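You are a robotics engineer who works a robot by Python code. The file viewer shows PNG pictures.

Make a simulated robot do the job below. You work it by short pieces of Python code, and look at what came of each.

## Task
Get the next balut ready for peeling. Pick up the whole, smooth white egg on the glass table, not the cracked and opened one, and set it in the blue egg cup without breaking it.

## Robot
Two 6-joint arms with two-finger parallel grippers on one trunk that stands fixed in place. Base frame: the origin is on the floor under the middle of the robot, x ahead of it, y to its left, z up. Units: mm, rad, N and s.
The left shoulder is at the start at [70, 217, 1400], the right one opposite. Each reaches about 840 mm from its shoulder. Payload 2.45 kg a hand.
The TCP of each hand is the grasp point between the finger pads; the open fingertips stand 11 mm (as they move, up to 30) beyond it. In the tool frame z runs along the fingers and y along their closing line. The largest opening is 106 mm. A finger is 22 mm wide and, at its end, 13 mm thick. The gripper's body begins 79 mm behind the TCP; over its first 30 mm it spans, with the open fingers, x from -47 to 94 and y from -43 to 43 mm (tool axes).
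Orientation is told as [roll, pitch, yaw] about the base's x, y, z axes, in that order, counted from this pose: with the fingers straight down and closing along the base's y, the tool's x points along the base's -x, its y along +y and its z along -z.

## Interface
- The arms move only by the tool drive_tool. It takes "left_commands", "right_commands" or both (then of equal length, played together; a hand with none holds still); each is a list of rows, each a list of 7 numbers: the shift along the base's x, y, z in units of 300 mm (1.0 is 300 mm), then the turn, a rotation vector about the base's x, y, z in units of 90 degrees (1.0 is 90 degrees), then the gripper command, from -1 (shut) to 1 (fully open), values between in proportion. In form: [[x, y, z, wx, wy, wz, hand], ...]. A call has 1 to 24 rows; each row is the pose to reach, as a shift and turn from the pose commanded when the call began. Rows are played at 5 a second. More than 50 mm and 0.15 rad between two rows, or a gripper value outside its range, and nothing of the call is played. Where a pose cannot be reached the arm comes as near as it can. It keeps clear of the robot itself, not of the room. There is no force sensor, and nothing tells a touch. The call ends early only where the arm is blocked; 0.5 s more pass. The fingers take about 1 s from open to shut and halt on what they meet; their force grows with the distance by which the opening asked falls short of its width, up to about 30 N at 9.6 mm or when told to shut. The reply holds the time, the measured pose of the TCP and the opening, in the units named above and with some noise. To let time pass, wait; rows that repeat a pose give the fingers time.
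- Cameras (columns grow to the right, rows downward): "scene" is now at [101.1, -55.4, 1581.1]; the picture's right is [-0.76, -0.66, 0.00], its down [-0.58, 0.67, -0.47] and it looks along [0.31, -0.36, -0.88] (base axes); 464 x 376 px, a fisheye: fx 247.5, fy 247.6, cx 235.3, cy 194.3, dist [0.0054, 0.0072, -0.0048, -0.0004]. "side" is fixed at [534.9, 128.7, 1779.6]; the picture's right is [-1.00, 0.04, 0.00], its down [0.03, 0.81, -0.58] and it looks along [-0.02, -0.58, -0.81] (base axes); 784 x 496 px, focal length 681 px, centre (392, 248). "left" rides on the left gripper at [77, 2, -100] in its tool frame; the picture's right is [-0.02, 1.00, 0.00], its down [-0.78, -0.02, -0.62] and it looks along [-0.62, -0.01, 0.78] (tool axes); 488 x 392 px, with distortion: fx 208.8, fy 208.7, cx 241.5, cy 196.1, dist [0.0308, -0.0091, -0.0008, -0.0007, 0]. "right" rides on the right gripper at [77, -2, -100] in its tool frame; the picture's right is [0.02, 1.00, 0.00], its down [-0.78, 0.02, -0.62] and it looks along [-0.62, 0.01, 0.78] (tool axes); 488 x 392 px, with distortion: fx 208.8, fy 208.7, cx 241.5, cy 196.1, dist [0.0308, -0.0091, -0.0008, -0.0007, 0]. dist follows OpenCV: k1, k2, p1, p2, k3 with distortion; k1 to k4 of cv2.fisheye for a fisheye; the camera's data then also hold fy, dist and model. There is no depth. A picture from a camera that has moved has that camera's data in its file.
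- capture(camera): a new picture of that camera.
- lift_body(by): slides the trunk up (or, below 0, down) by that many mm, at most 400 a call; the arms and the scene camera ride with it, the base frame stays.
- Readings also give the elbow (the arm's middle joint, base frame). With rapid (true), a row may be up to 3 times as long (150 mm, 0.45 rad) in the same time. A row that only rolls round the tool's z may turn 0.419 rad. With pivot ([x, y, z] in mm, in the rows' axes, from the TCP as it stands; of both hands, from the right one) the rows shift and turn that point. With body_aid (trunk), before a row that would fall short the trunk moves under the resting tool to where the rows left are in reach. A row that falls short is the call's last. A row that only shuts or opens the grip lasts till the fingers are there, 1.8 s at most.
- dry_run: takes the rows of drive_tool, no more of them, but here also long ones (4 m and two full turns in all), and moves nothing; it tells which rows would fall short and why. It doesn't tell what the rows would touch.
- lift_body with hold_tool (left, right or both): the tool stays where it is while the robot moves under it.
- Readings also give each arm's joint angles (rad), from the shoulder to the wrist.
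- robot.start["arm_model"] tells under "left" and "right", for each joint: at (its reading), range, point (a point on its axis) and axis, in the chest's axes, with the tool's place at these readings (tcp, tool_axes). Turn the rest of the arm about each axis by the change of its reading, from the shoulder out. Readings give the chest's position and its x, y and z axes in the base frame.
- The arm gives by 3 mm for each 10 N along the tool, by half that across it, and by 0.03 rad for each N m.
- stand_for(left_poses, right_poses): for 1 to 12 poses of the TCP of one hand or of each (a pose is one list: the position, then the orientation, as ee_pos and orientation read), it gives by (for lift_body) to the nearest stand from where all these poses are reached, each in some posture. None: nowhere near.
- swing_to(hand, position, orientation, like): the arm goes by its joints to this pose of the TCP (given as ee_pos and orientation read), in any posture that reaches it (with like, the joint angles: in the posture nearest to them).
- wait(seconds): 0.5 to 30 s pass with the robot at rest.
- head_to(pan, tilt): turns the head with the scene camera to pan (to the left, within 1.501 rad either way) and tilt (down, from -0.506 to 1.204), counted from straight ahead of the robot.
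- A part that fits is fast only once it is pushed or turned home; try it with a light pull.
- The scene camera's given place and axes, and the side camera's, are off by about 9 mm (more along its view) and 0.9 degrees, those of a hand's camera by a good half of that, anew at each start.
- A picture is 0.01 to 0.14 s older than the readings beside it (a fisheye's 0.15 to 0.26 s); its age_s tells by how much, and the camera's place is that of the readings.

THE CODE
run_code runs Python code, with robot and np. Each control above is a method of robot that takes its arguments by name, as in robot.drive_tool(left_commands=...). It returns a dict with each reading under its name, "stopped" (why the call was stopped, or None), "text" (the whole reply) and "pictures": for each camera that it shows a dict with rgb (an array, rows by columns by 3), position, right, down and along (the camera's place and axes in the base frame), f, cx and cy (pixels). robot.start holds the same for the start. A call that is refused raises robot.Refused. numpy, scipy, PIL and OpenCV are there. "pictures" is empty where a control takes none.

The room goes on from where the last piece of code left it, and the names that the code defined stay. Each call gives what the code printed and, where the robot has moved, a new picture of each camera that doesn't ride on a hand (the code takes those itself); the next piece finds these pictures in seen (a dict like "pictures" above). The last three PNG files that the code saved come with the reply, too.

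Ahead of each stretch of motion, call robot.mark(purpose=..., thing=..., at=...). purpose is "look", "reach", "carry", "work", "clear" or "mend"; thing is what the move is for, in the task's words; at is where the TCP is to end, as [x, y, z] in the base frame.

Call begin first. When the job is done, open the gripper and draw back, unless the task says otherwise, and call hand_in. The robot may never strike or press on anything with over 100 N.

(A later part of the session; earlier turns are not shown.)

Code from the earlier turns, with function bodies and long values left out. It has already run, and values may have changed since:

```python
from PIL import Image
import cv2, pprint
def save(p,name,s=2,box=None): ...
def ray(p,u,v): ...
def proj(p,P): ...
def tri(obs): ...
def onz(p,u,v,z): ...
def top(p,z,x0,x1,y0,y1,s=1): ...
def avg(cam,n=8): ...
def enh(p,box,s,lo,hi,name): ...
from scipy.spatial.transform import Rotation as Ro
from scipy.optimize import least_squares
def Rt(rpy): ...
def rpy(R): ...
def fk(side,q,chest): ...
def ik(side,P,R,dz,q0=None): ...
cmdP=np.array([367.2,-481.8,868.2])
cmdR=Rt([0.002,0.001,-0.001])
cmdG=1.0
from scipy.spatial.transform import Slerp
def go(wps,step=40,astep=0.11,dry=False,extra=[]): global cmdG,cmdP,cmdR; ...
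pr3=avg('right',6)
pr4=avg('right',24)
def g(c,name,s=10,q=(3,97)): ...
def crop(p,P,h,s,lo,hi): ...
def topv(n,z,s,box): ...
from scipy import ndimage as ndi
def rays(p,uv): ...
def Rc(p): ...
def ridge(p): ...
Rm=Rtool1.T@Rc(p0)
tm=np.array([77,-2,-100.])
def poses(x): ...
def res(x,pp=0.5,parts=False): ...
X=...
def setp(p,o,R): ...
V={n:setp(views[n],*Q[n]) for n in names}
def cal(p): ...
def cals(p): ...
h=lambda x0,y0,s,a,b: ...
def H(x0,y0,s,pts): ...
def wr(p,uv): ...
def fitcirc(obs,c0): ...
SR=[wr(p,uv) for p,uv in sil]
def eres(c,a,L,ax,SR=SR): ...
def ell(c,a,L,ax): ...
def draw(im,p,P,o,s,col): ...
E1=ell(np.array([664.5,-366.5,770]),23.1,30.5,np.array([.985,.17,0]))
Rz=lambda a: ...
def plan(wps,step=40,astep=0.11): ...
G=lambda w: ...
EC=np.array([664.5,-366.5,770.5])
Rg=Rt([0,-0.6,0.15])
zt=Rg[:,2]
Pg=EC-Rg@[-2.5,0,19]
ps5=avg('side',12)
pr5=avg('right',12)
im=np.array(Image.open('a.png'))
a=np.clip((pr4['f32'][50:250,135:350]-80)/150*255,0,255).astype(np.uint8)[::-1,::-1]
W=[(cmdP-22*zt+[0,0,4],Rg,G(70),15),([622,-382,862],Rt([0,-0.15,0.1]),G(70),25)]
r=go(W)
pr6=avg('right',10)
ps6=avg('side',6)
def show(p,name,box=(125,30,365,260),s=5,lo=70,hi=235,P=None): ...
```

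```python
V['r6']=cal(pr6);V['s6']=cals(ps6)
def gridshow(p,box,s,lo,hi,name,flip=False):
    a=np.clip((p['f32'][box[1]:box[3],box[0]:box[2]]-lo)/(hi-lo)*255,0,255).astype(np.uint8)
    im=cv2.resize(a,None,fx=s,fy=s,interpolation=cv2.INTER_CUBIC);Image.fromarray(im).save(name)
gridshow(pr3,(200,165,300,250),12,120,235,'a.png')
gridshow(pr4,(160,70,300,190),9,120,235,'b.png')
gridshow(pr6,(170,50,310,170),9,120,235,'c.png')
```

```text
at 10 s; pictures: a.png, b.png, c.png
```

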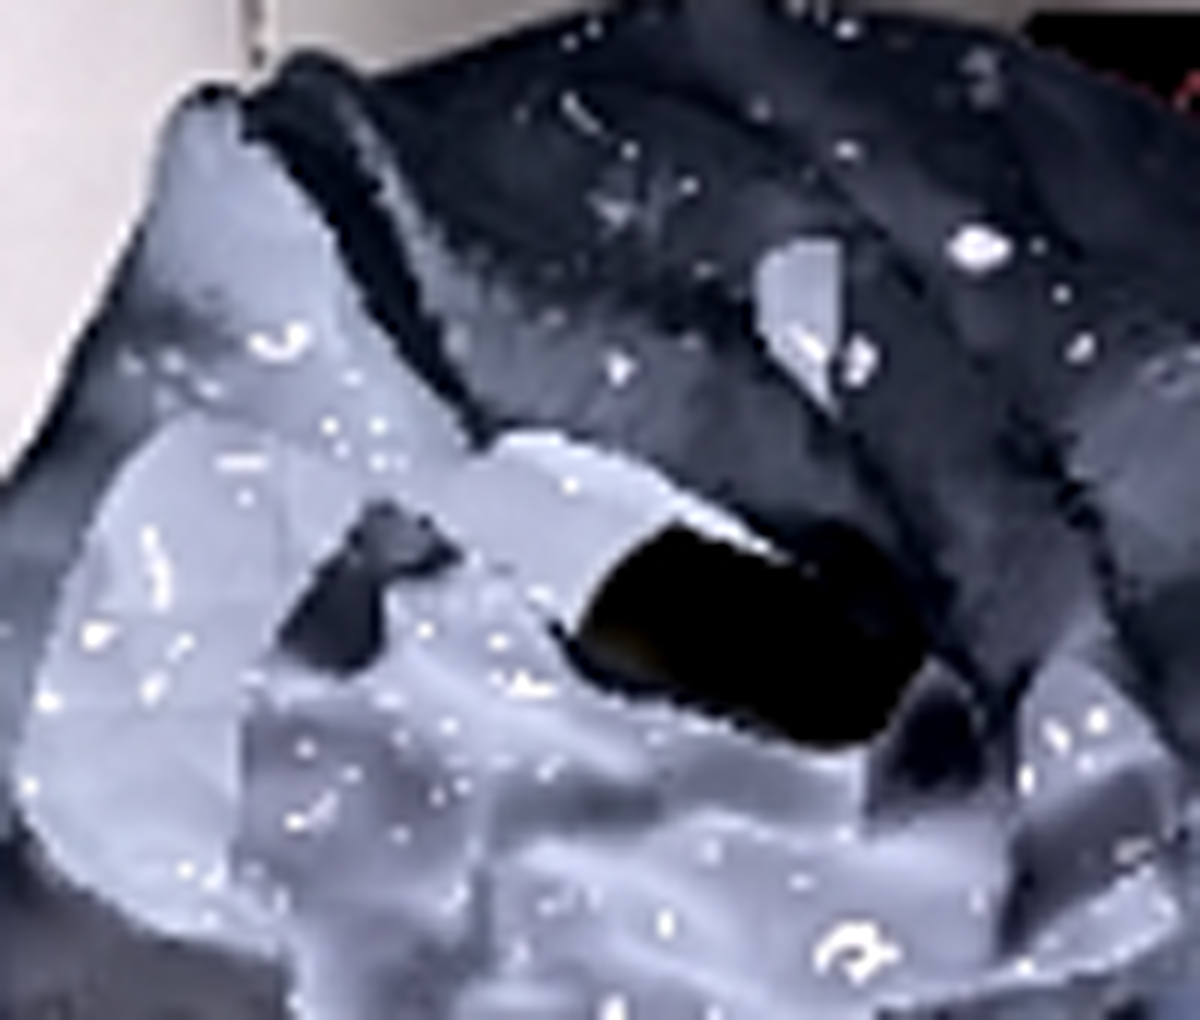

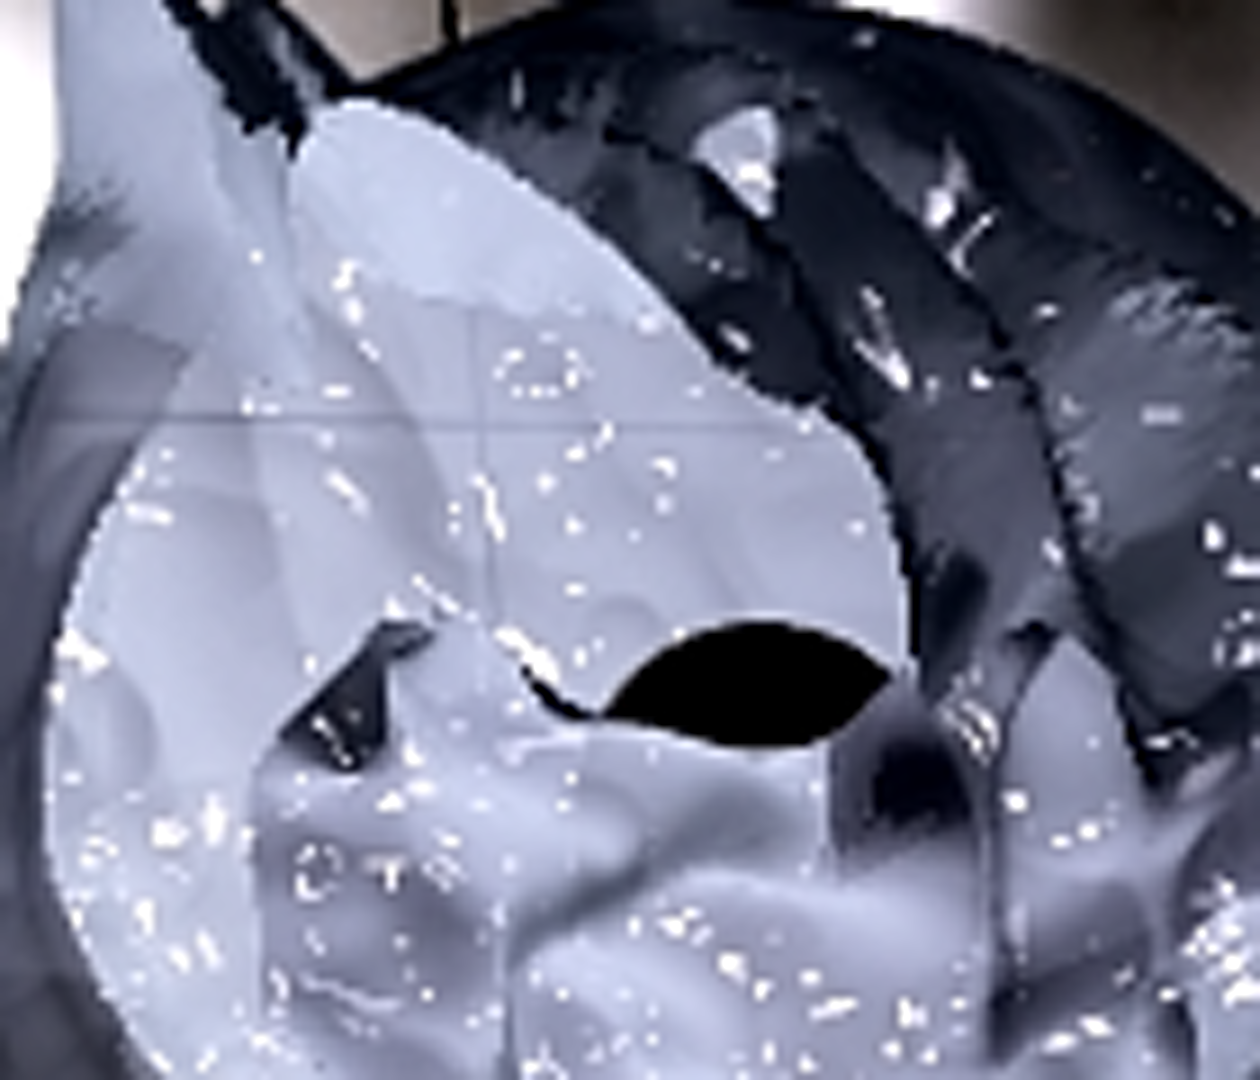

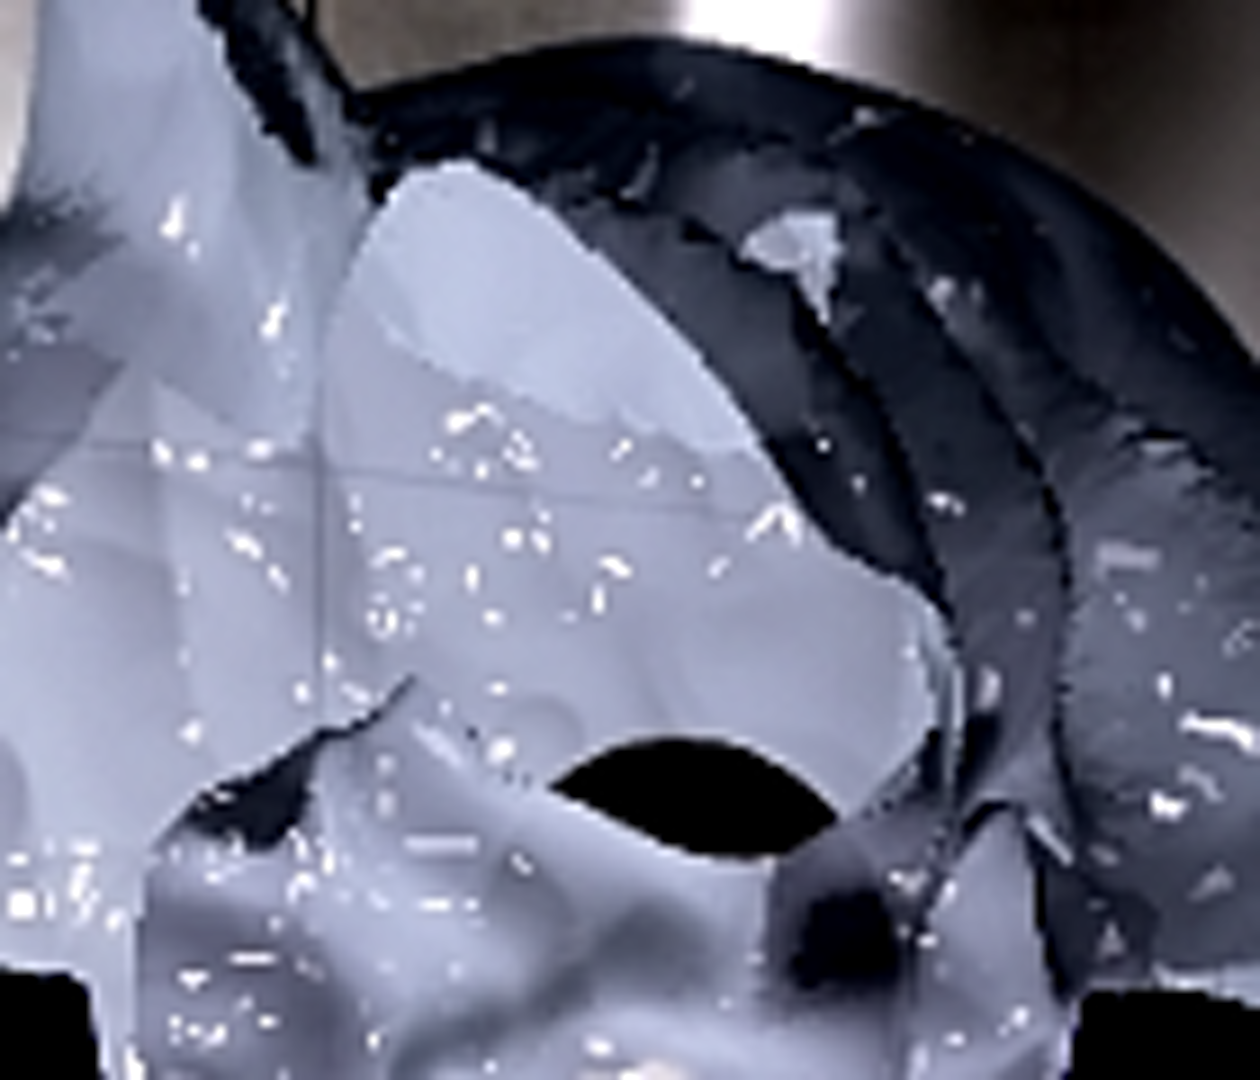

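```python
def curve(pa,A,pb,B):
    B=np.array(B);Bd=np.concatenate([np.linspace(B[i],B[i+1],25) for i in range(len(B)-1)])
    ob,db=wr(pb,Bd)
    for a in A:
        oa,da=wr(pa,[a]);n=np.cross(ob-oa,da[0]);n/=np.linalg.norm(n);e=db@n
        ks=[k for k in range(len(e)-1) if e[k]*e[k+1]<0] or [int(np.argmin(abs(e)))]
        print([tri([(pa,*a),(pb,*Bd[k])])[0].round().tolist() for k in ks])
print('flap edge')
curve(V['r4'],H(160,70,9,[(890,677),(830,738),(770,747),(690,735),(600,715),(540,680),(480,630),(410,620),(375,632),(280,735),(255,800),(260,950)]),V['r3'],H(200,165,12,[(925,660),(870,740),(820,750),(740,728),(660,700),(590,680),(550,625),(460,550),(390,502),(365,515),(275,640),(243,700),(235,850)]))
print('front rim')
curve(V['r4'],H(160,70,9,[(310,120),(360,98),(450,135),(560,205),(660,295),(760,390),(850,430),(900,530),(912,640)]),V['r3'],H(200,165,12,[(480,450),(530,428),(600,445),(680,490),(770,540),(820,580),(870,620),(925,645)]))
for nm,a,b in (('dent',(335,672),(345,770)),('left lobe',(1075,660),(1065,640))): print(nm,tri([(V['r3'],*h(200,165,12,*a)),(V['r4'],*h(160,70,9,*b))]))
enh(pr6,(135,140,200,225),14,10,150,'a.png')
enh(pr6,(270,140,335,225),14,10,150,'b.png')
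```

```text
flap edge
[[623.0, -357.0, 796.0]]
[[625.0, -363.0, 803.0]]
[[627.0, -368.0, 803.0]]
[[628.0, -376.0, 798.0]]
[[629.0, -385.0, 794.0]]
[[630.0, -391.0, 786.0]]
[[628.0, -398.0, 780.0]]
[[639.0, -409.0, 757.0]]
[[640.0, -413.0, 759.0]]
[[645.0, -422.0, 773.0]]
[[652.0, -425.0, 775.0]]
[[671.0, -427.0, 779.0]]
front rim
[[569.0, -400.0, 824.0]]
[[568.0, -396.0, 823.0]]
[[570.0, -391.0, 823.0]]
[[573.0, -384.0, 825.0]]
[[579.0, -378.0, 823.0]]
[[585.0, -371.0, 824.0]]
[[586.0, -365.0, 827.0]]
[[600.0, -360.0, 814.0]]
[[619.0, -356.0, 796.0]]
dent (array([ 649.11, -415.06,  773.76]), [0.0, 0.0])
left lobe (array([ 616.66, -342.8 ,  800.01]), [0.8, 0.8])
at 10 s; pictures: a.png, b.png
```

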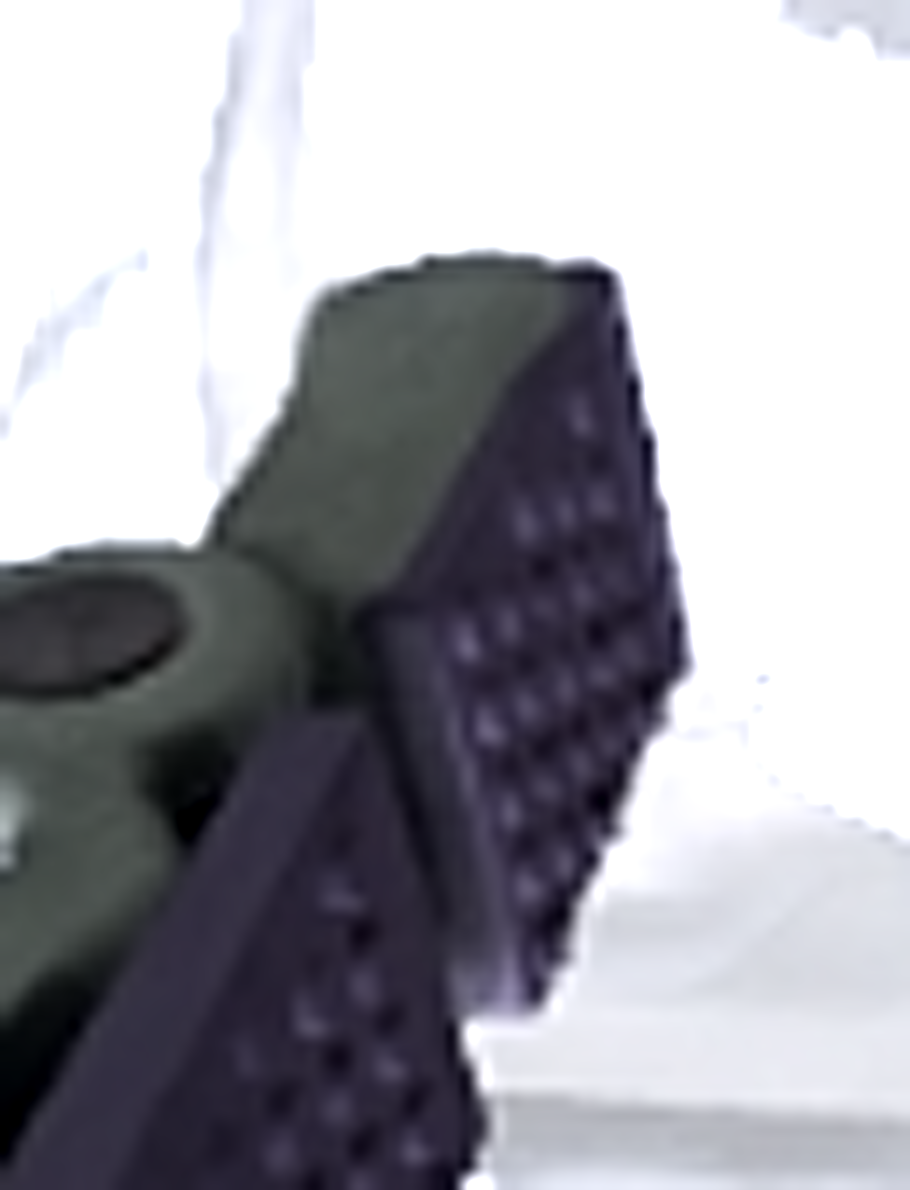

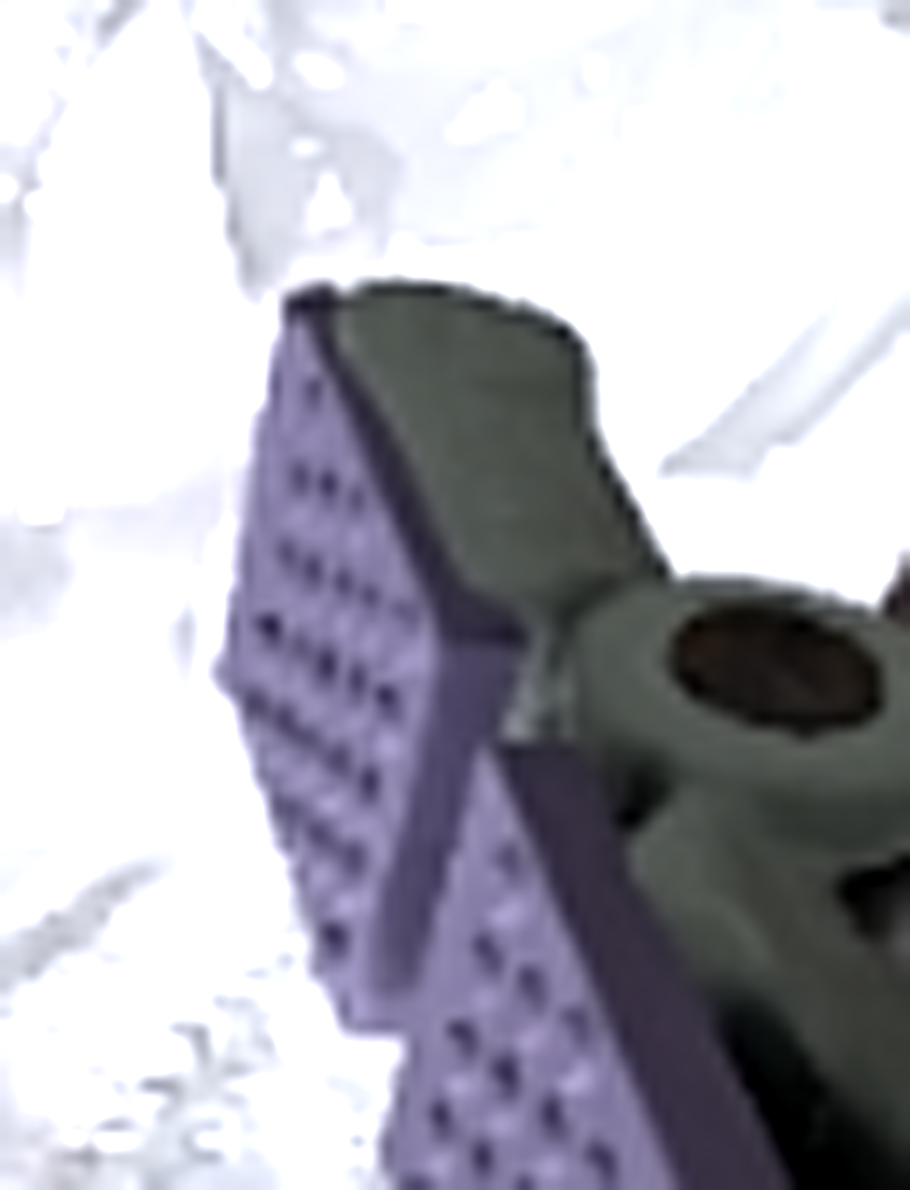

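```python
oT=tm+Rm@X[:3];RT=Rm@Ro.from_rotvec(X[3:6]/1000).as_matrix()
CT=setp(pr6,oT,RT)
for (sx,sy),uv in (((1,-1),(178.4,158.6)),((-1,-1),(183.9,187.0)),((1,1),(289.9,160.6)),((-1,1),(285.0,187.7))):
    o,d=ray(CT,*uv);print(o+d*(sx*10.7-o[0])/d[0],o+d*(sy*35-o[1])/d[1])
for tilt in (0.28,0.32,0.36,0.4):
    R_=Rt([0,-tilt,0.15]);P=EC-R_@[-2.5,0,19]-[0,0,4]
    q,e,_=ik('right',P,R_,-118,r['right_joint angles']);print(tilt,P,q,round(e,1),'cam',P+R_@oT)
```

```text
[ 10.7  -35.17  24.73] [ 10.98 -35.    24.21]
[-10.7  -34.86  24.16] [-11.01 -35.    24.58]
[10.7  34.68 25.07] [10.06 35.   26.25]
[-10.7   34.92  25.47] [-10.91  35.    25.77]
0.28 [ 656.93 -367.64  784.07] [ 0.87  0.26  0.    0.37  0.31 -1.01 -0.46] 0.0 cam [ 560.67 -379.37  852.19]
0.32 [ 656.24 -367.75  783.75] [ 0.78  0.27  0.    0.52  0.34 -1.03 -0.45] 0.0 cam [ 557.36 -379.87  847.94]
0.36 [ 655.57 -367.85  783.4 ] [ 0.71  0.28  0.    0.61  0.37 -1.02 -0.45] 0.0 cam [ 554.23 -380.34  843.56]
0.4 [ 654.91 -367.95  783.03] [ 0.66  0.29  0.    0.68  0.41 -1.01 -0.44] 0.0 cam [ 551.27 -380.79  839.06]
at 10 s; pictures: none, as the robot has not moved
```

```python
tipz=lambda w:30-51+np.sqrt(51**2-(w/2-13)**2)
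Rg=Rt([0,-0.33,0.15]);ua=np.array([np.cos(.15),np.sin(.15),0])
tc=lambda C,w:np.array(C,float)-Rg@[-11,0,tipz(w)]
W=[(tc([618,-382,832],4),Rg,G(4),7),(tc([619,-382,798],4),Rg,G(4),14),(tc([626,-378,762.5],4),Rg,G(4),10)]
go(W,dry=True)
robot.mark(purpose='reach',thing='whole white egg',at=(EC-Rg@[-2.5,0,21]).tolist())
r=go(W);print(cmdP)
pr7=avg('right',10);ps7=avg('side',6)
show(pr7,'b.png',(60,20,420,320),3.5,40,235,P=E1);show(ps7,'a.png',(215,290,375,435),8,60,230,P=E1)
```

```text
11 every row is in reach
None {'clock': 13.2, 'right_ee_pos': [604.5, -380.8, 787.3], 'right_orientation': [0.0, -0.328, 0.149], 'right_grip_width': 4.3, 'right_joint angles': [0.45, 0.365, 0.0, 1.035, 0.442, -1.204, -0.358], 'right_elbow': [215.6, -324.7, 1041.9], "right joints allow a turn about the tool's z of": [3.316, -2.618], 'chest position': [5.2, -2.4, 1278.9]}
[ 606.48 -380.95  786.18]
at 13 s; pictures: scene, side, b.png, a.png
```

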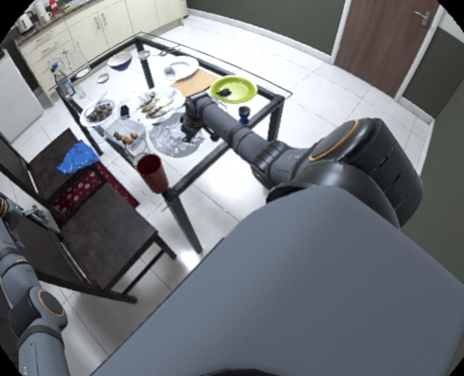

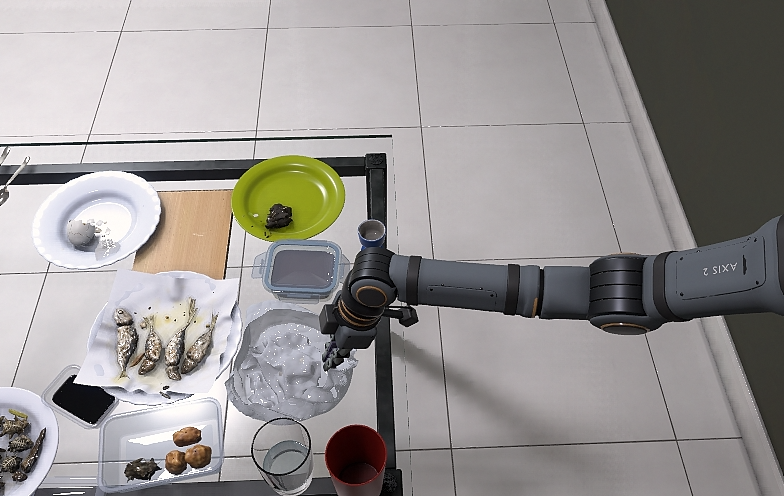

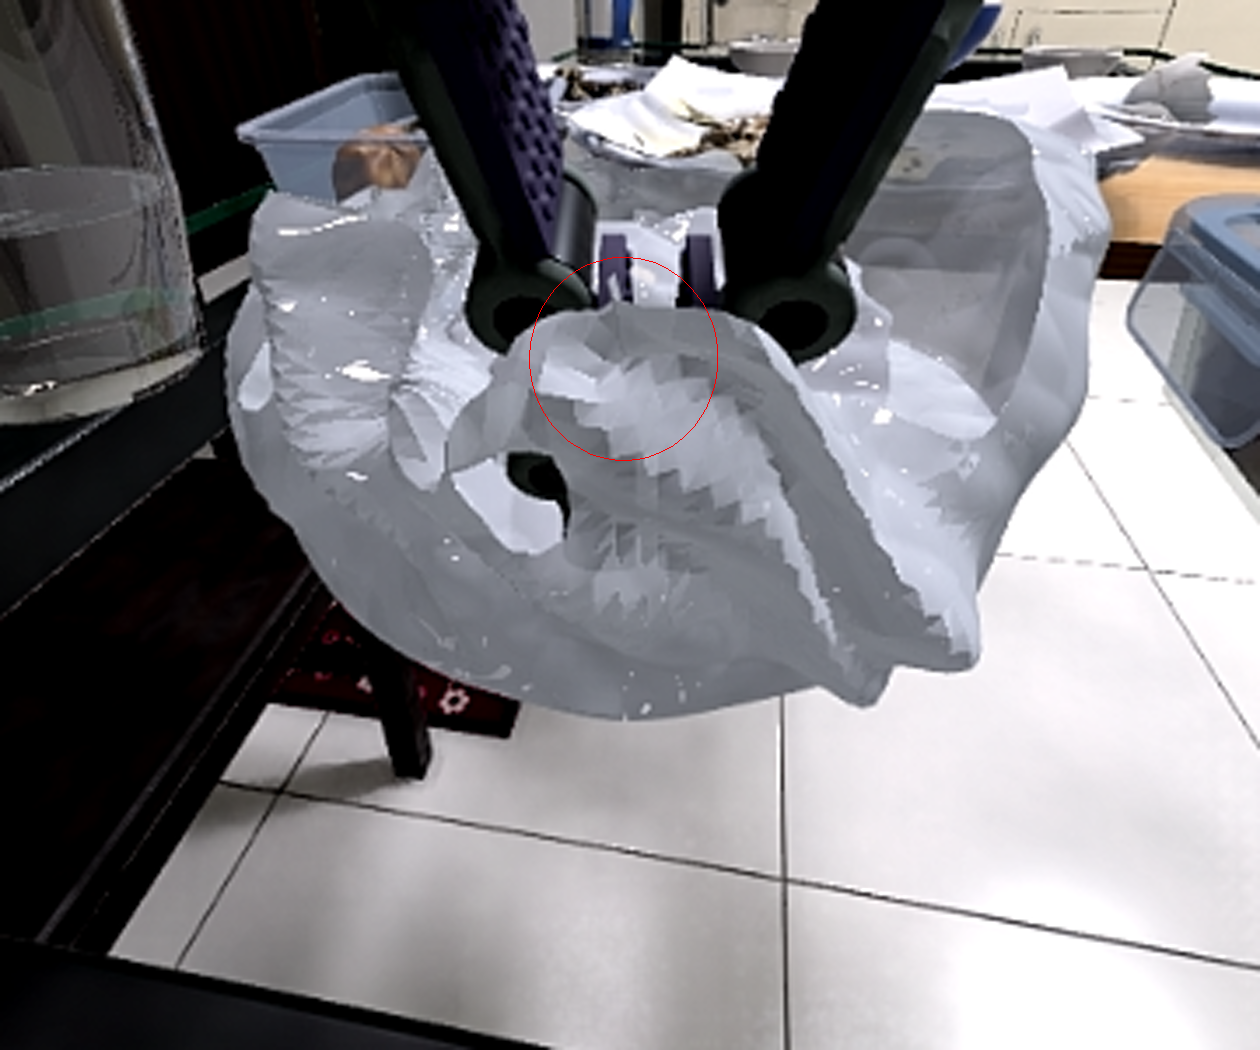

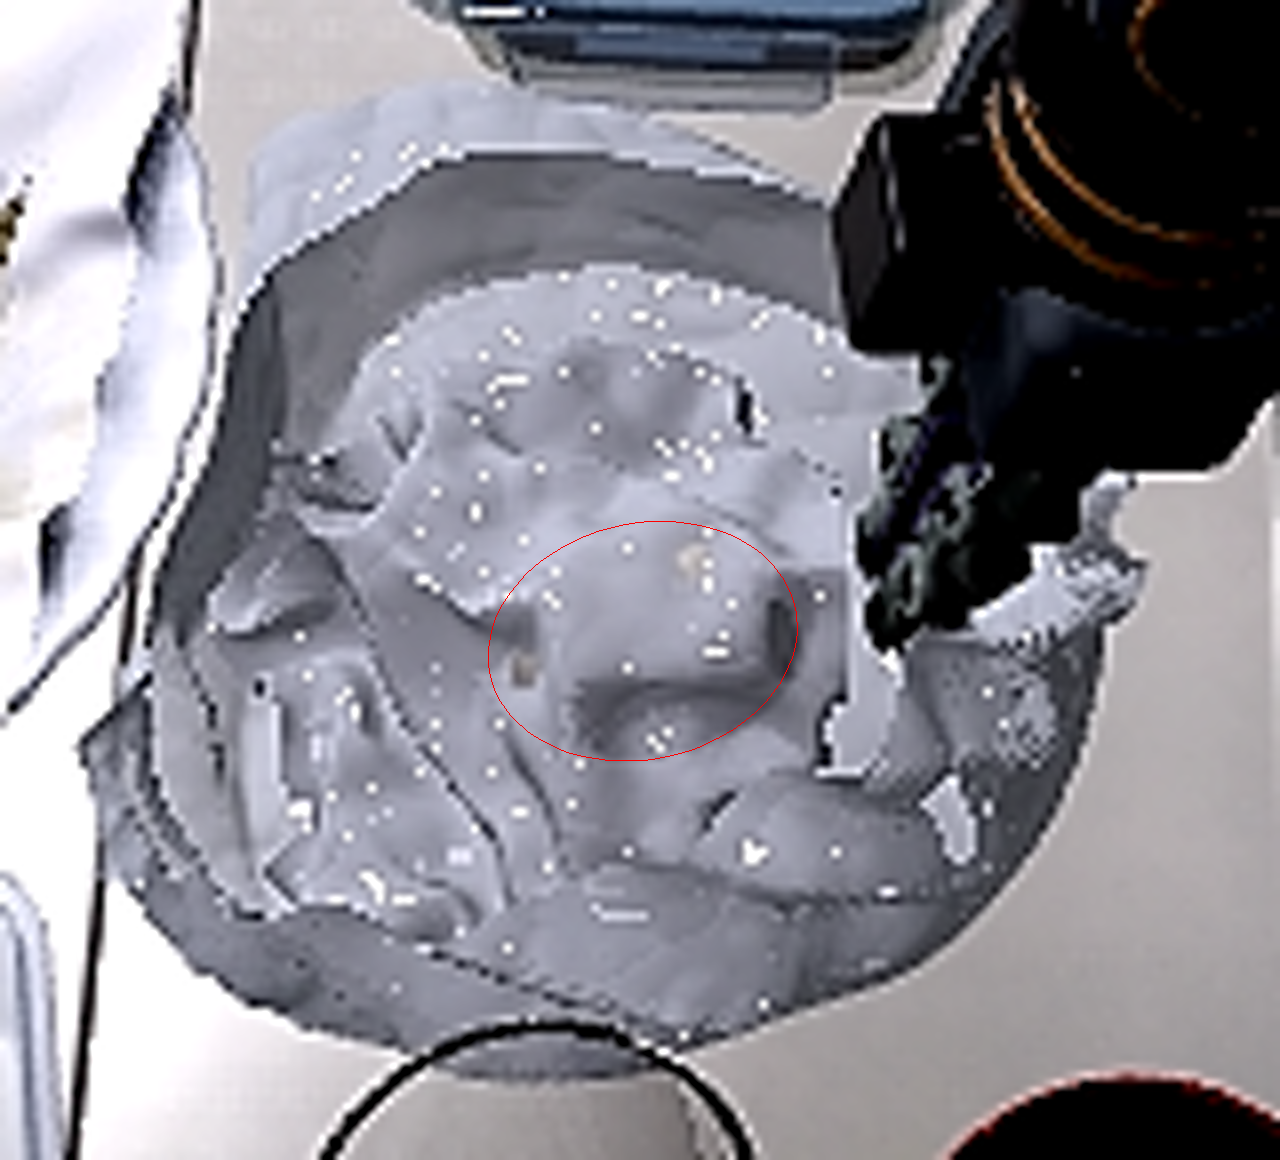

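```python
Cu=lambda u,z:np.r_[(EC+ua*(u+1.5))[:2],z]
seq=[([630,-374,761],14),(Cu(-31,761),26),(Cu(-26,761),36),(Cu(-21,761),45),(Cu(-16,761),52),(Cu(-10,761),58),(Cu(-4,761),58),(Cu(2,761.5),58),(Cu(7,763),58),(Cu(10.6,764.3),58)]
def goraw(lst):
    global cmdP,cmdR,cmdG
    rows=[[*map(float,(np.array(P)-cmdP)/300),*map(float,Ro.from_matrix(R@cmdR.T).as_rotvec()/(np.pi/2)),float(g_)] for P,R,g_ in lst]
    r=robot.drive_tool(right_commands=rows)
    cmdP=np.array(lst[-1][0],float);cmdR=lst[-1][1];cmdG=lst[-1][2]
    print(r['stopped'],{k:v for k,v in r.items() if k.startswith('right') or k in('clock','chest position')},cmdP)
    return r
lst=[(tc(C,w),Rg,G(w)) for C,w in seq]
print(np.array([l[0] for l in lst]))
print(robot.dry_run(right_commands=[[*map(float,(l[0]-cmdP)/300),0,0,0,float(l[2])] for l in lst])['text'])
r=goraw(lst)
pr8=avg('right',10);ps8=avg('side',6)
show(pr8,'b.png',(60,20,420,320),3.5,30,235,P=E1);show(ps8,'a.png',(215,290,375,435),8,60,230,P=E1)
```

```text
[[ 610.21 -376.99  785.48]
 [ 615.43 -373.92  785.82]
 [ 620.45 -373.16  785.58]
 [ 625.6  -372.38  784.97]
 [ 630.8  -371.59  784.22]
 [ 637.02 -370.65  783.38]
 [ 642.95 -369.76  783.38]
 [ 648.88 -368.86  783.88]
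 [ 653.83 -368.11  785.38]
 [ 657.39 -367.57  786.68]]
every row is in reach
None {'clock': 16.2, 'right_ee_pos': [654.8, -365.3, 789.3], 'right_orientation': [-0.004, -0.33, 0.151], 'right_grip_width': 58.3, 'right_joint angles': [0.703, 0.283, 0.0, 0.674, 0.349, -1.089, -0.419], 'right_elbow': [274.4, -299.9, 1081.3], "right joints allow a turn about the tool's z of": [3.316, -2.443], 'chest position': [5.7, -0.1, 1278.8]} [ 657.39 -367.57  786.68]
at 17 s; pictures: scene, side, b.png, a.png
```

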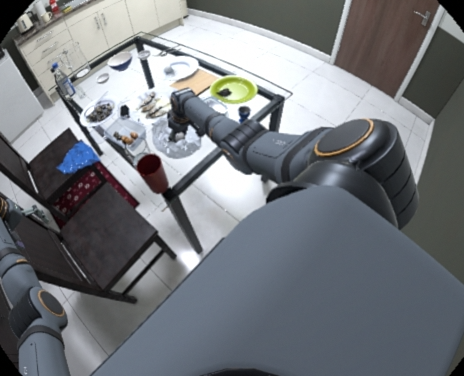

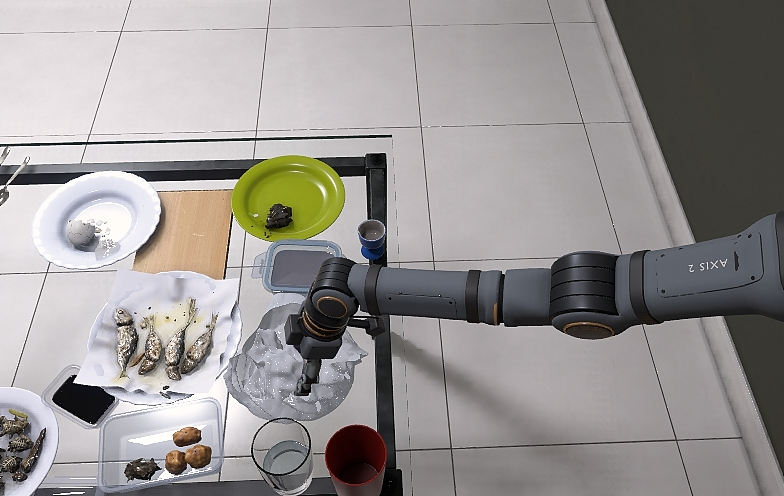

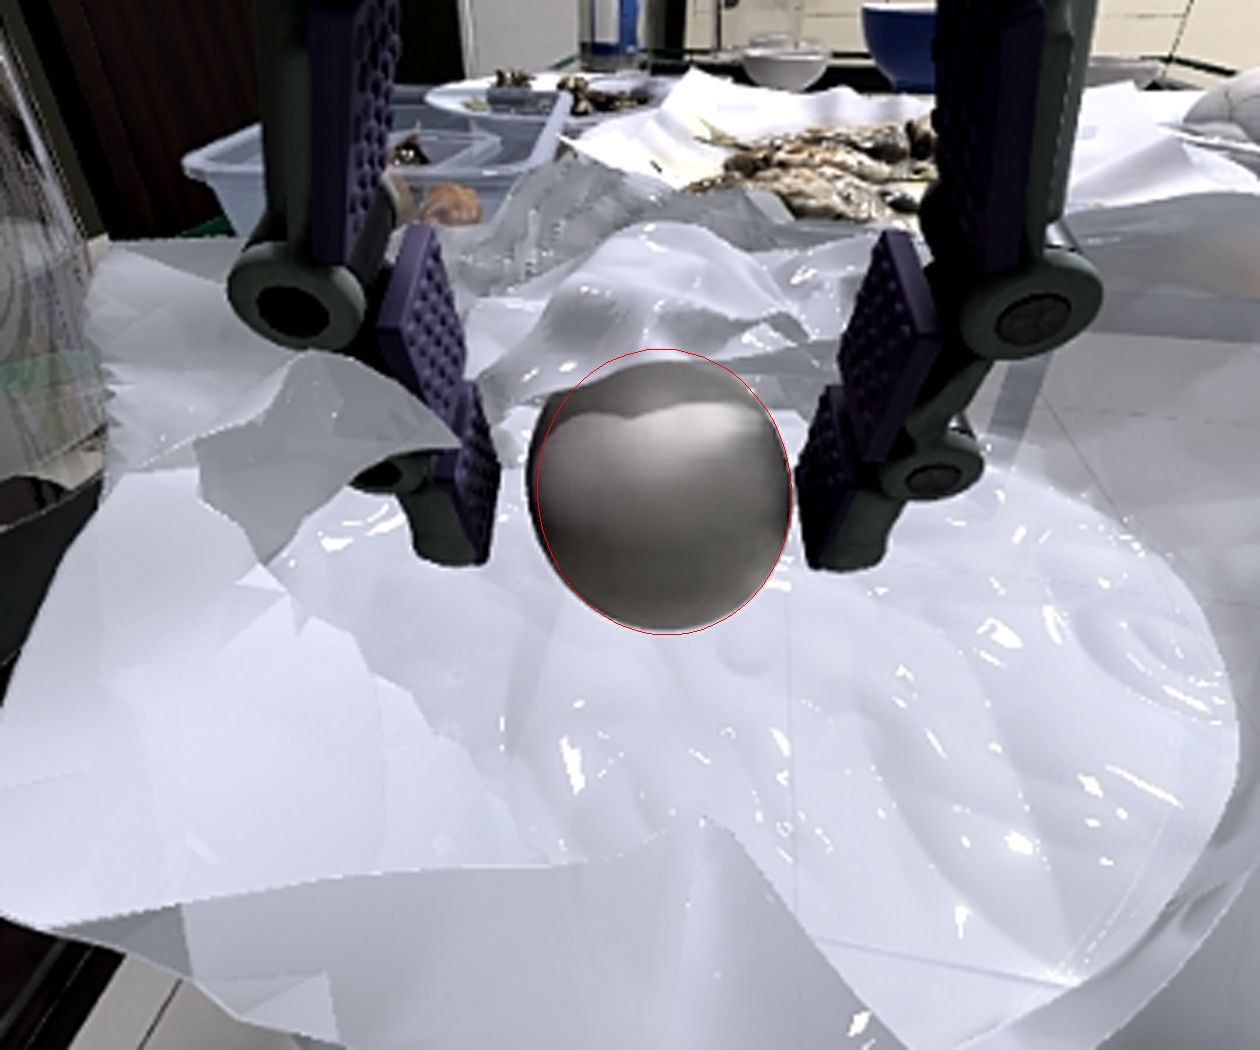

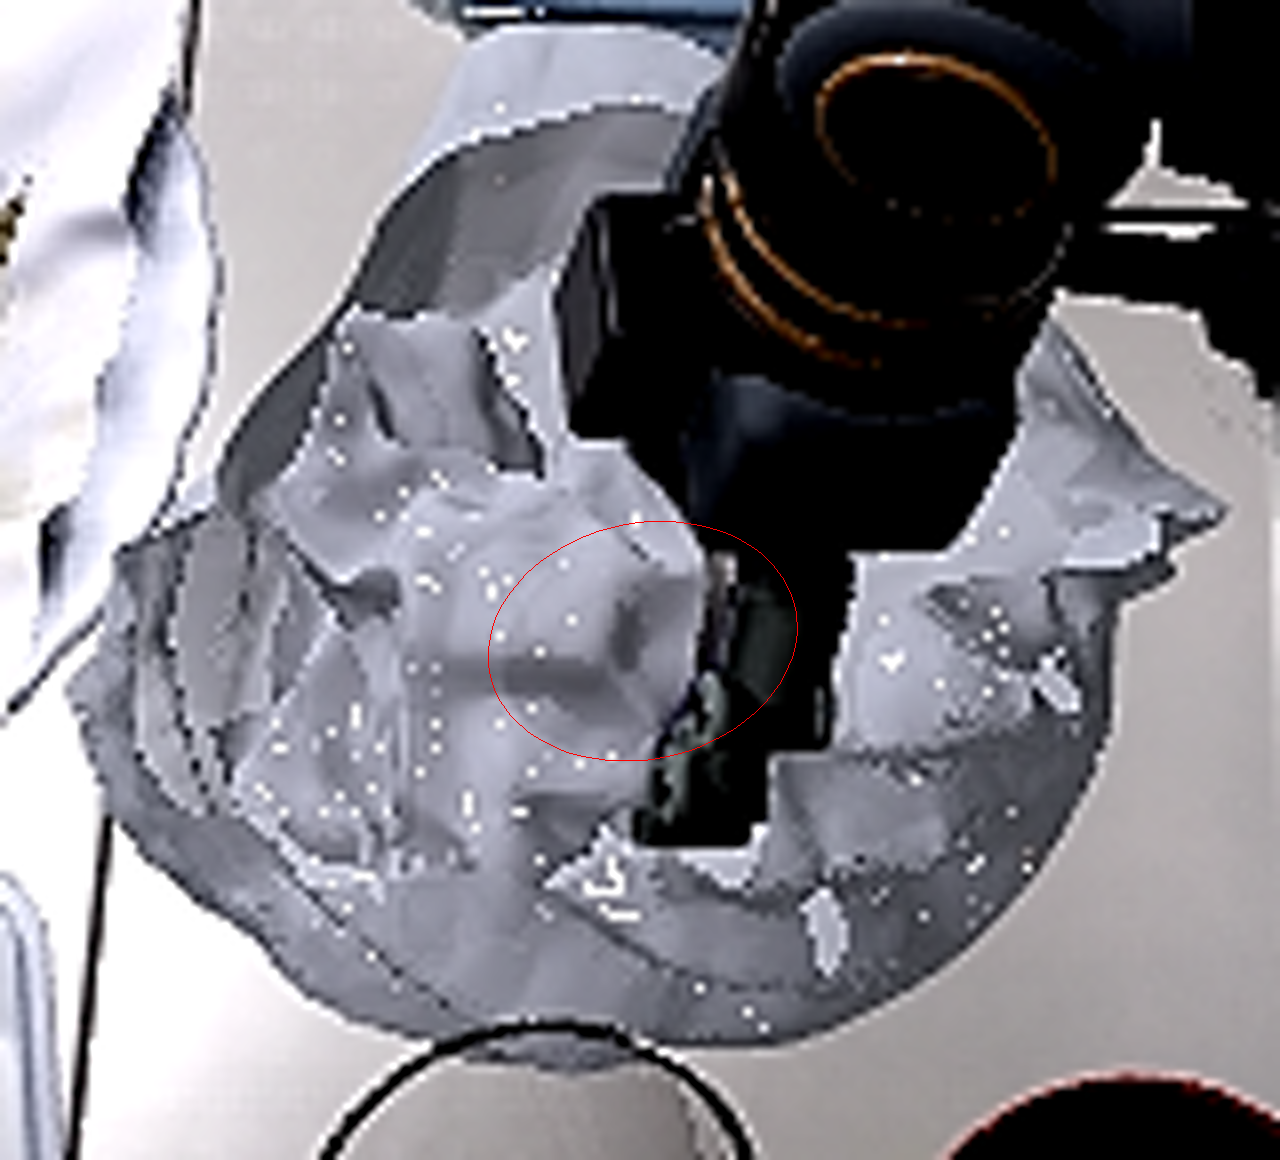

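```python
def contour(p,c,angs,r0,r1,sign=1):
    g_=p['f32'].mean(2);out=[]
    for a in np.radians(angs):
        t=np.arange(r0,r1,.1);u=c[0]+t*np.cos(a);v=c[1]+t*np.sin(a)
        pr_=ndi.map_coordinates(g_,[v,u],order=3);k=np.argmax(sign*np.gradient(pr_));out.append((u[k],v[k]))
    return np.array(out)
c8=(420-660/3.5-.5,320-490/3.5-.5)
uv8=contour(pr8,c8,np.r_[np.arange(-170,25,8),[128,136,144]],30,45)
uv8=uv8[[not (u<195.5 and 172<v<195) for u,v in uv8]]
V['r8']=cal(pr8);S8=[wr(V['r8'],uv8)]
def axv(yaw,el=0): return np.array([np.cos(yaw)*np.cos(el),np.sin(yaw)*np.cos(el),np.sin(el)])
def f(c,S): return np.r_[eres(c[:3],c[3],c[3]*c[6],axv(c[4],c[5]),S)/.3,(c[6]-1.32)/.05,c[5]/.15]
s=least_squares(f,[664,-366,770,23,.15,0,1.32],args=(SR+S8,),loss='soft_l1');print(s.x,np.std(s.fun)*.3);cE=s.x
Pm=np.array(r['right_ee_pos']);Rmeas=Rt(r['right_orientation'])
print('in tool',Rmeas.T@(cE[:3]-Pm),Rmeas.T@axv(cE[4],cE[5]))
ST=[wr(CT,uv8)];axT=Rmeas.T@axv(cE[4],cE[5])
for a in (22,22.5,23,23.5,24):
    s2=least_squares(lambda c:eres(c,a,a*cE[6],axT,ST),[-2,0,21]);print(a,s2.x,np.std(s2.fun).round(2),Pm+Rmeas@s2.x)
E3=ell(cE[:3],cE[3],cE[3]*cE[6],axv(cE[4],cE[5]))
im=cv2.resize(pr8['rgb'][125:245,170:295],None,fx=9,fy=9,interpolation=cv2.INTER_CUBIC);draw(im,V['r8'],E3,(170,125),9,(255,0,0))
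for q in uv8: cv2.circle(im,tuple(((q-[170,125]+.5)*9).astype(int).tolist()),3,(0,255,0),-1)
Image.fromarray(im[::-1,::-1]).save('a.png')
```

```text
[ 665.35 -364.93  769.88   23.98    0.32   -0.08    1.33] 0.25698032088367195
in tool [-3.62 -1.14 21.78] [-0.91  0.17  0.39]
22 [ 2.   -1.04 11.86] 0.12 [ 656.89 -366.09  777.44]
22.5 [ 0.36 -1.13 14.22] 0.12 [ 659.2  -365.83  775.73]
23 [-1.29 -1.22 16.59] 0.12 [ 661.51 -365.58  774.03]
23.5 [-2.93 -1.31 18.96] 0.13 [ 663.82 -365.32  772.32]
24 [-4.58 -1.39 21.32] 0.13 [ 666.13 -365.07  770.62]
at 17 s; pictures: a.png
```

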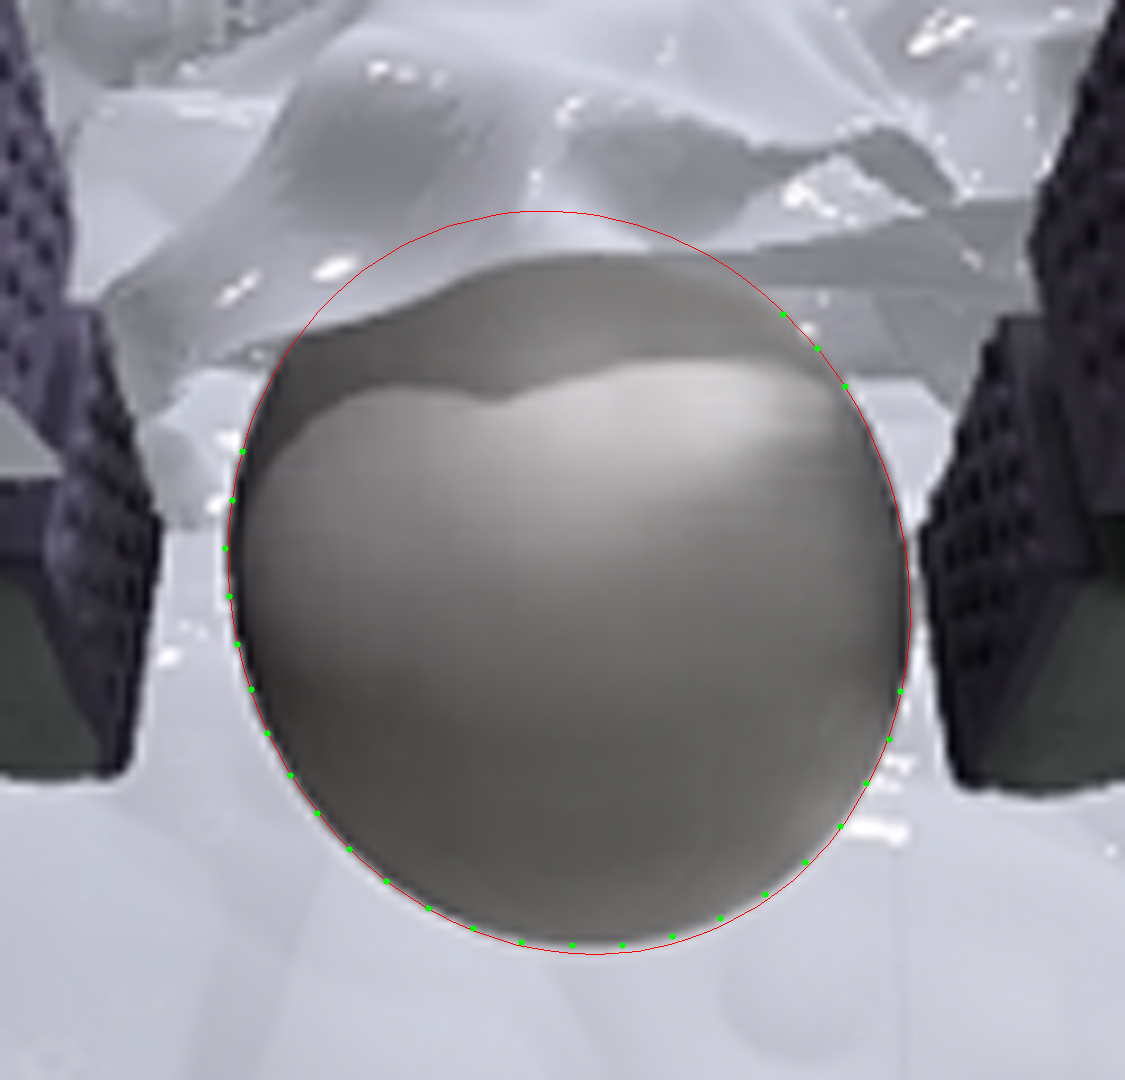

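```python
P0=cmdP.copy();piv=P0+Rg@[-3,0,21]
def gp(k):
    R=Rt([0,-0.33,0.15+0.11*k]);return piv+k*np.array([1.3,-1.0,0])-R@[-3,0,21],R
lst=[(*gp(.5),G(54)),(*gp(1),G(50.5)),(*gp(1),G(44.5)),(*gp(1),G(44.5))]
r=goraw(lst)
pr9=avg('right',8)
show(pr9,'b.png',(140,90,330,260),6,20,235)
```

```text
None {'clock': 18.0, 'right_ee_pos': [656.4, -368.3, 789.3], 'right_orientation': [0.001, -0.327, 0.263], 'right_grip_width': 46.6, 'right_joint angles': [0.759, 0.293, 0.0, 0.576, 0.398, -1.077, -0.578], 'right_elbow': [287.0, -306.0, 1093.1], "right joints allow a turn about the tool's z of": [3.491, -2.443], 'chest position': [5.7, -0.2, 1278.8]} [ 658.9  -369.61  786.68]
at 18 s; pictures: scene, side, b.png
```

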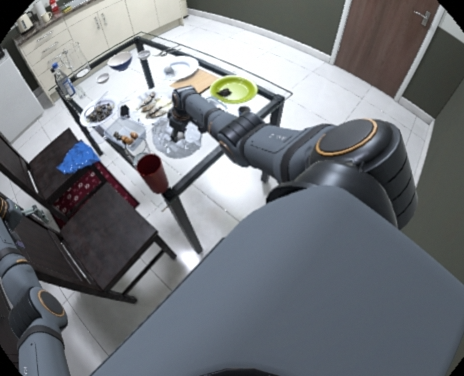

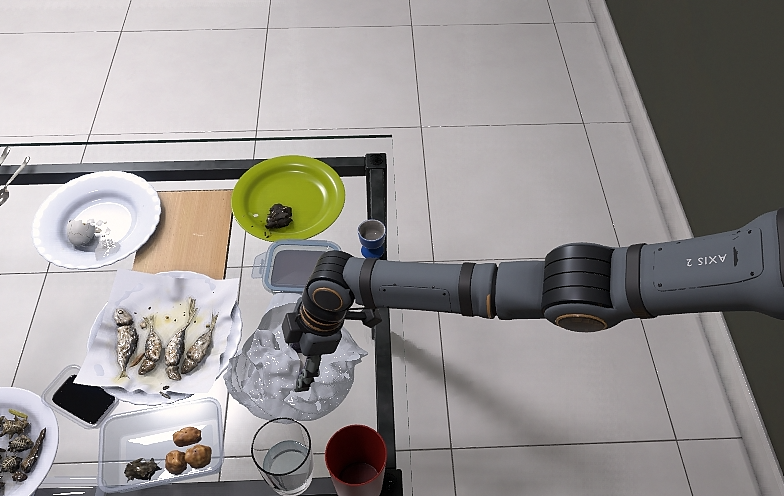

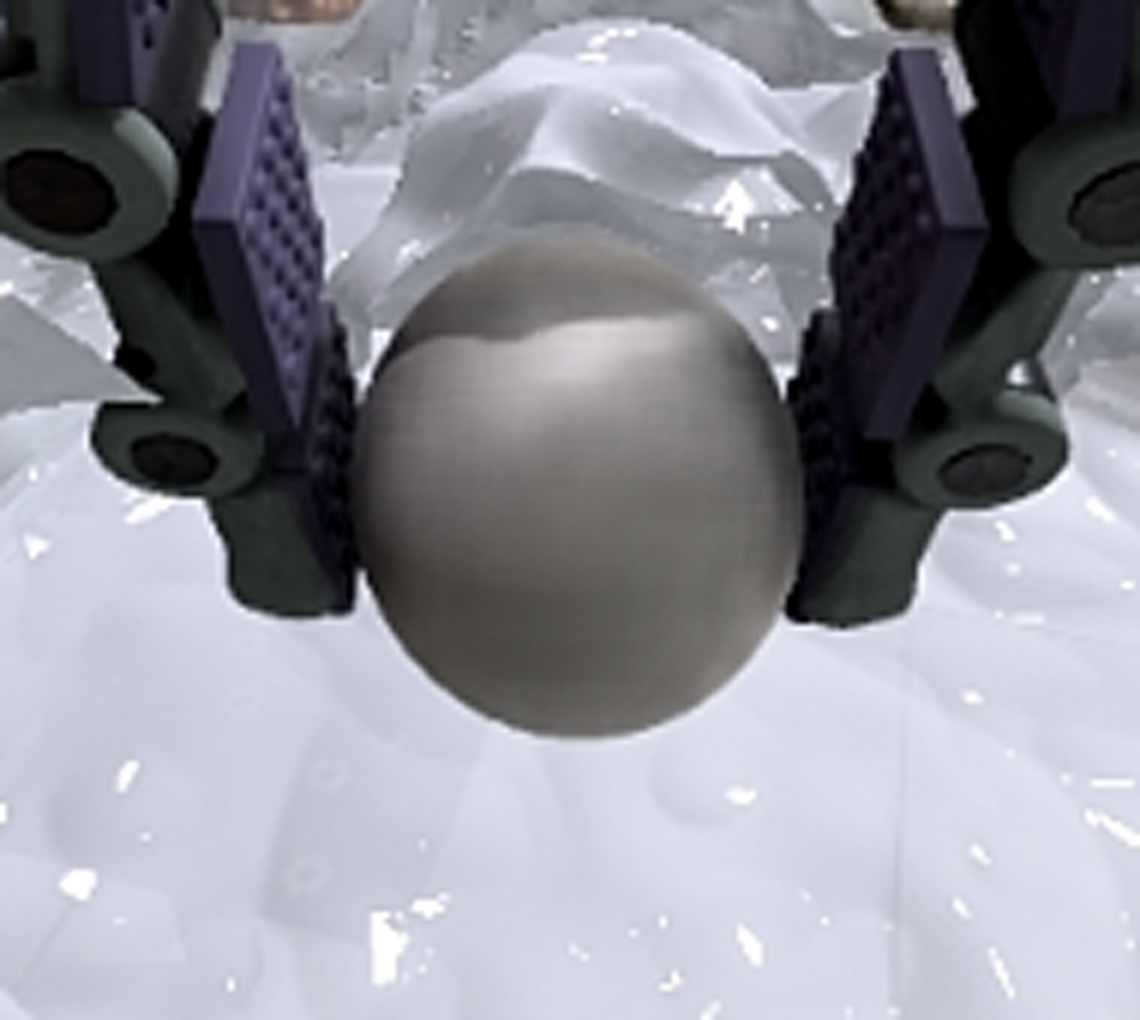

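```python
P0=cmdP.copy();R1=cmdR.copy();GH=G(44.5)
W=[(P0+[-8,-2,8],R1,GH,6),(P0+[-26,-8,32],R1,GH,11),(P0+[-38,-15,72],R1,GH,18),(P0+[-44,-24,108],R1,GH,22)]
go(W,dry=True)
robot.mark(purpose='carry',thing='whole white egg',at=[525,-598,835])
r=go(W)
pr10=avg('right',8);ps10=avg('side',6)
show(pr10,'b.png',(60,0,420,300),3.5,20,235);show(ps10,'a.png',(200,250,400,435),6,40,230)
```

```text
10 every row is in reach
None {'clock': 20.5, 'right_ee_pos': [612.1, -392.3, 897.3], 'right_orientation': [0.001, -0.327, 0.263], 'right_grip_width': 46.6, 'right_joint angles': [0.504, 0.471, 0.0, 1.257, 0.548, -1.485, -0.398], 'right_elbow': [224.3, -351.1, 1059.7], "right joints allow a turn about the tool's z of": [3.316, -2.618], 'chest position': [5.6, -0.5, 1278.8]}
at 21 s; pictures: scene, side, b.png, a.png
```

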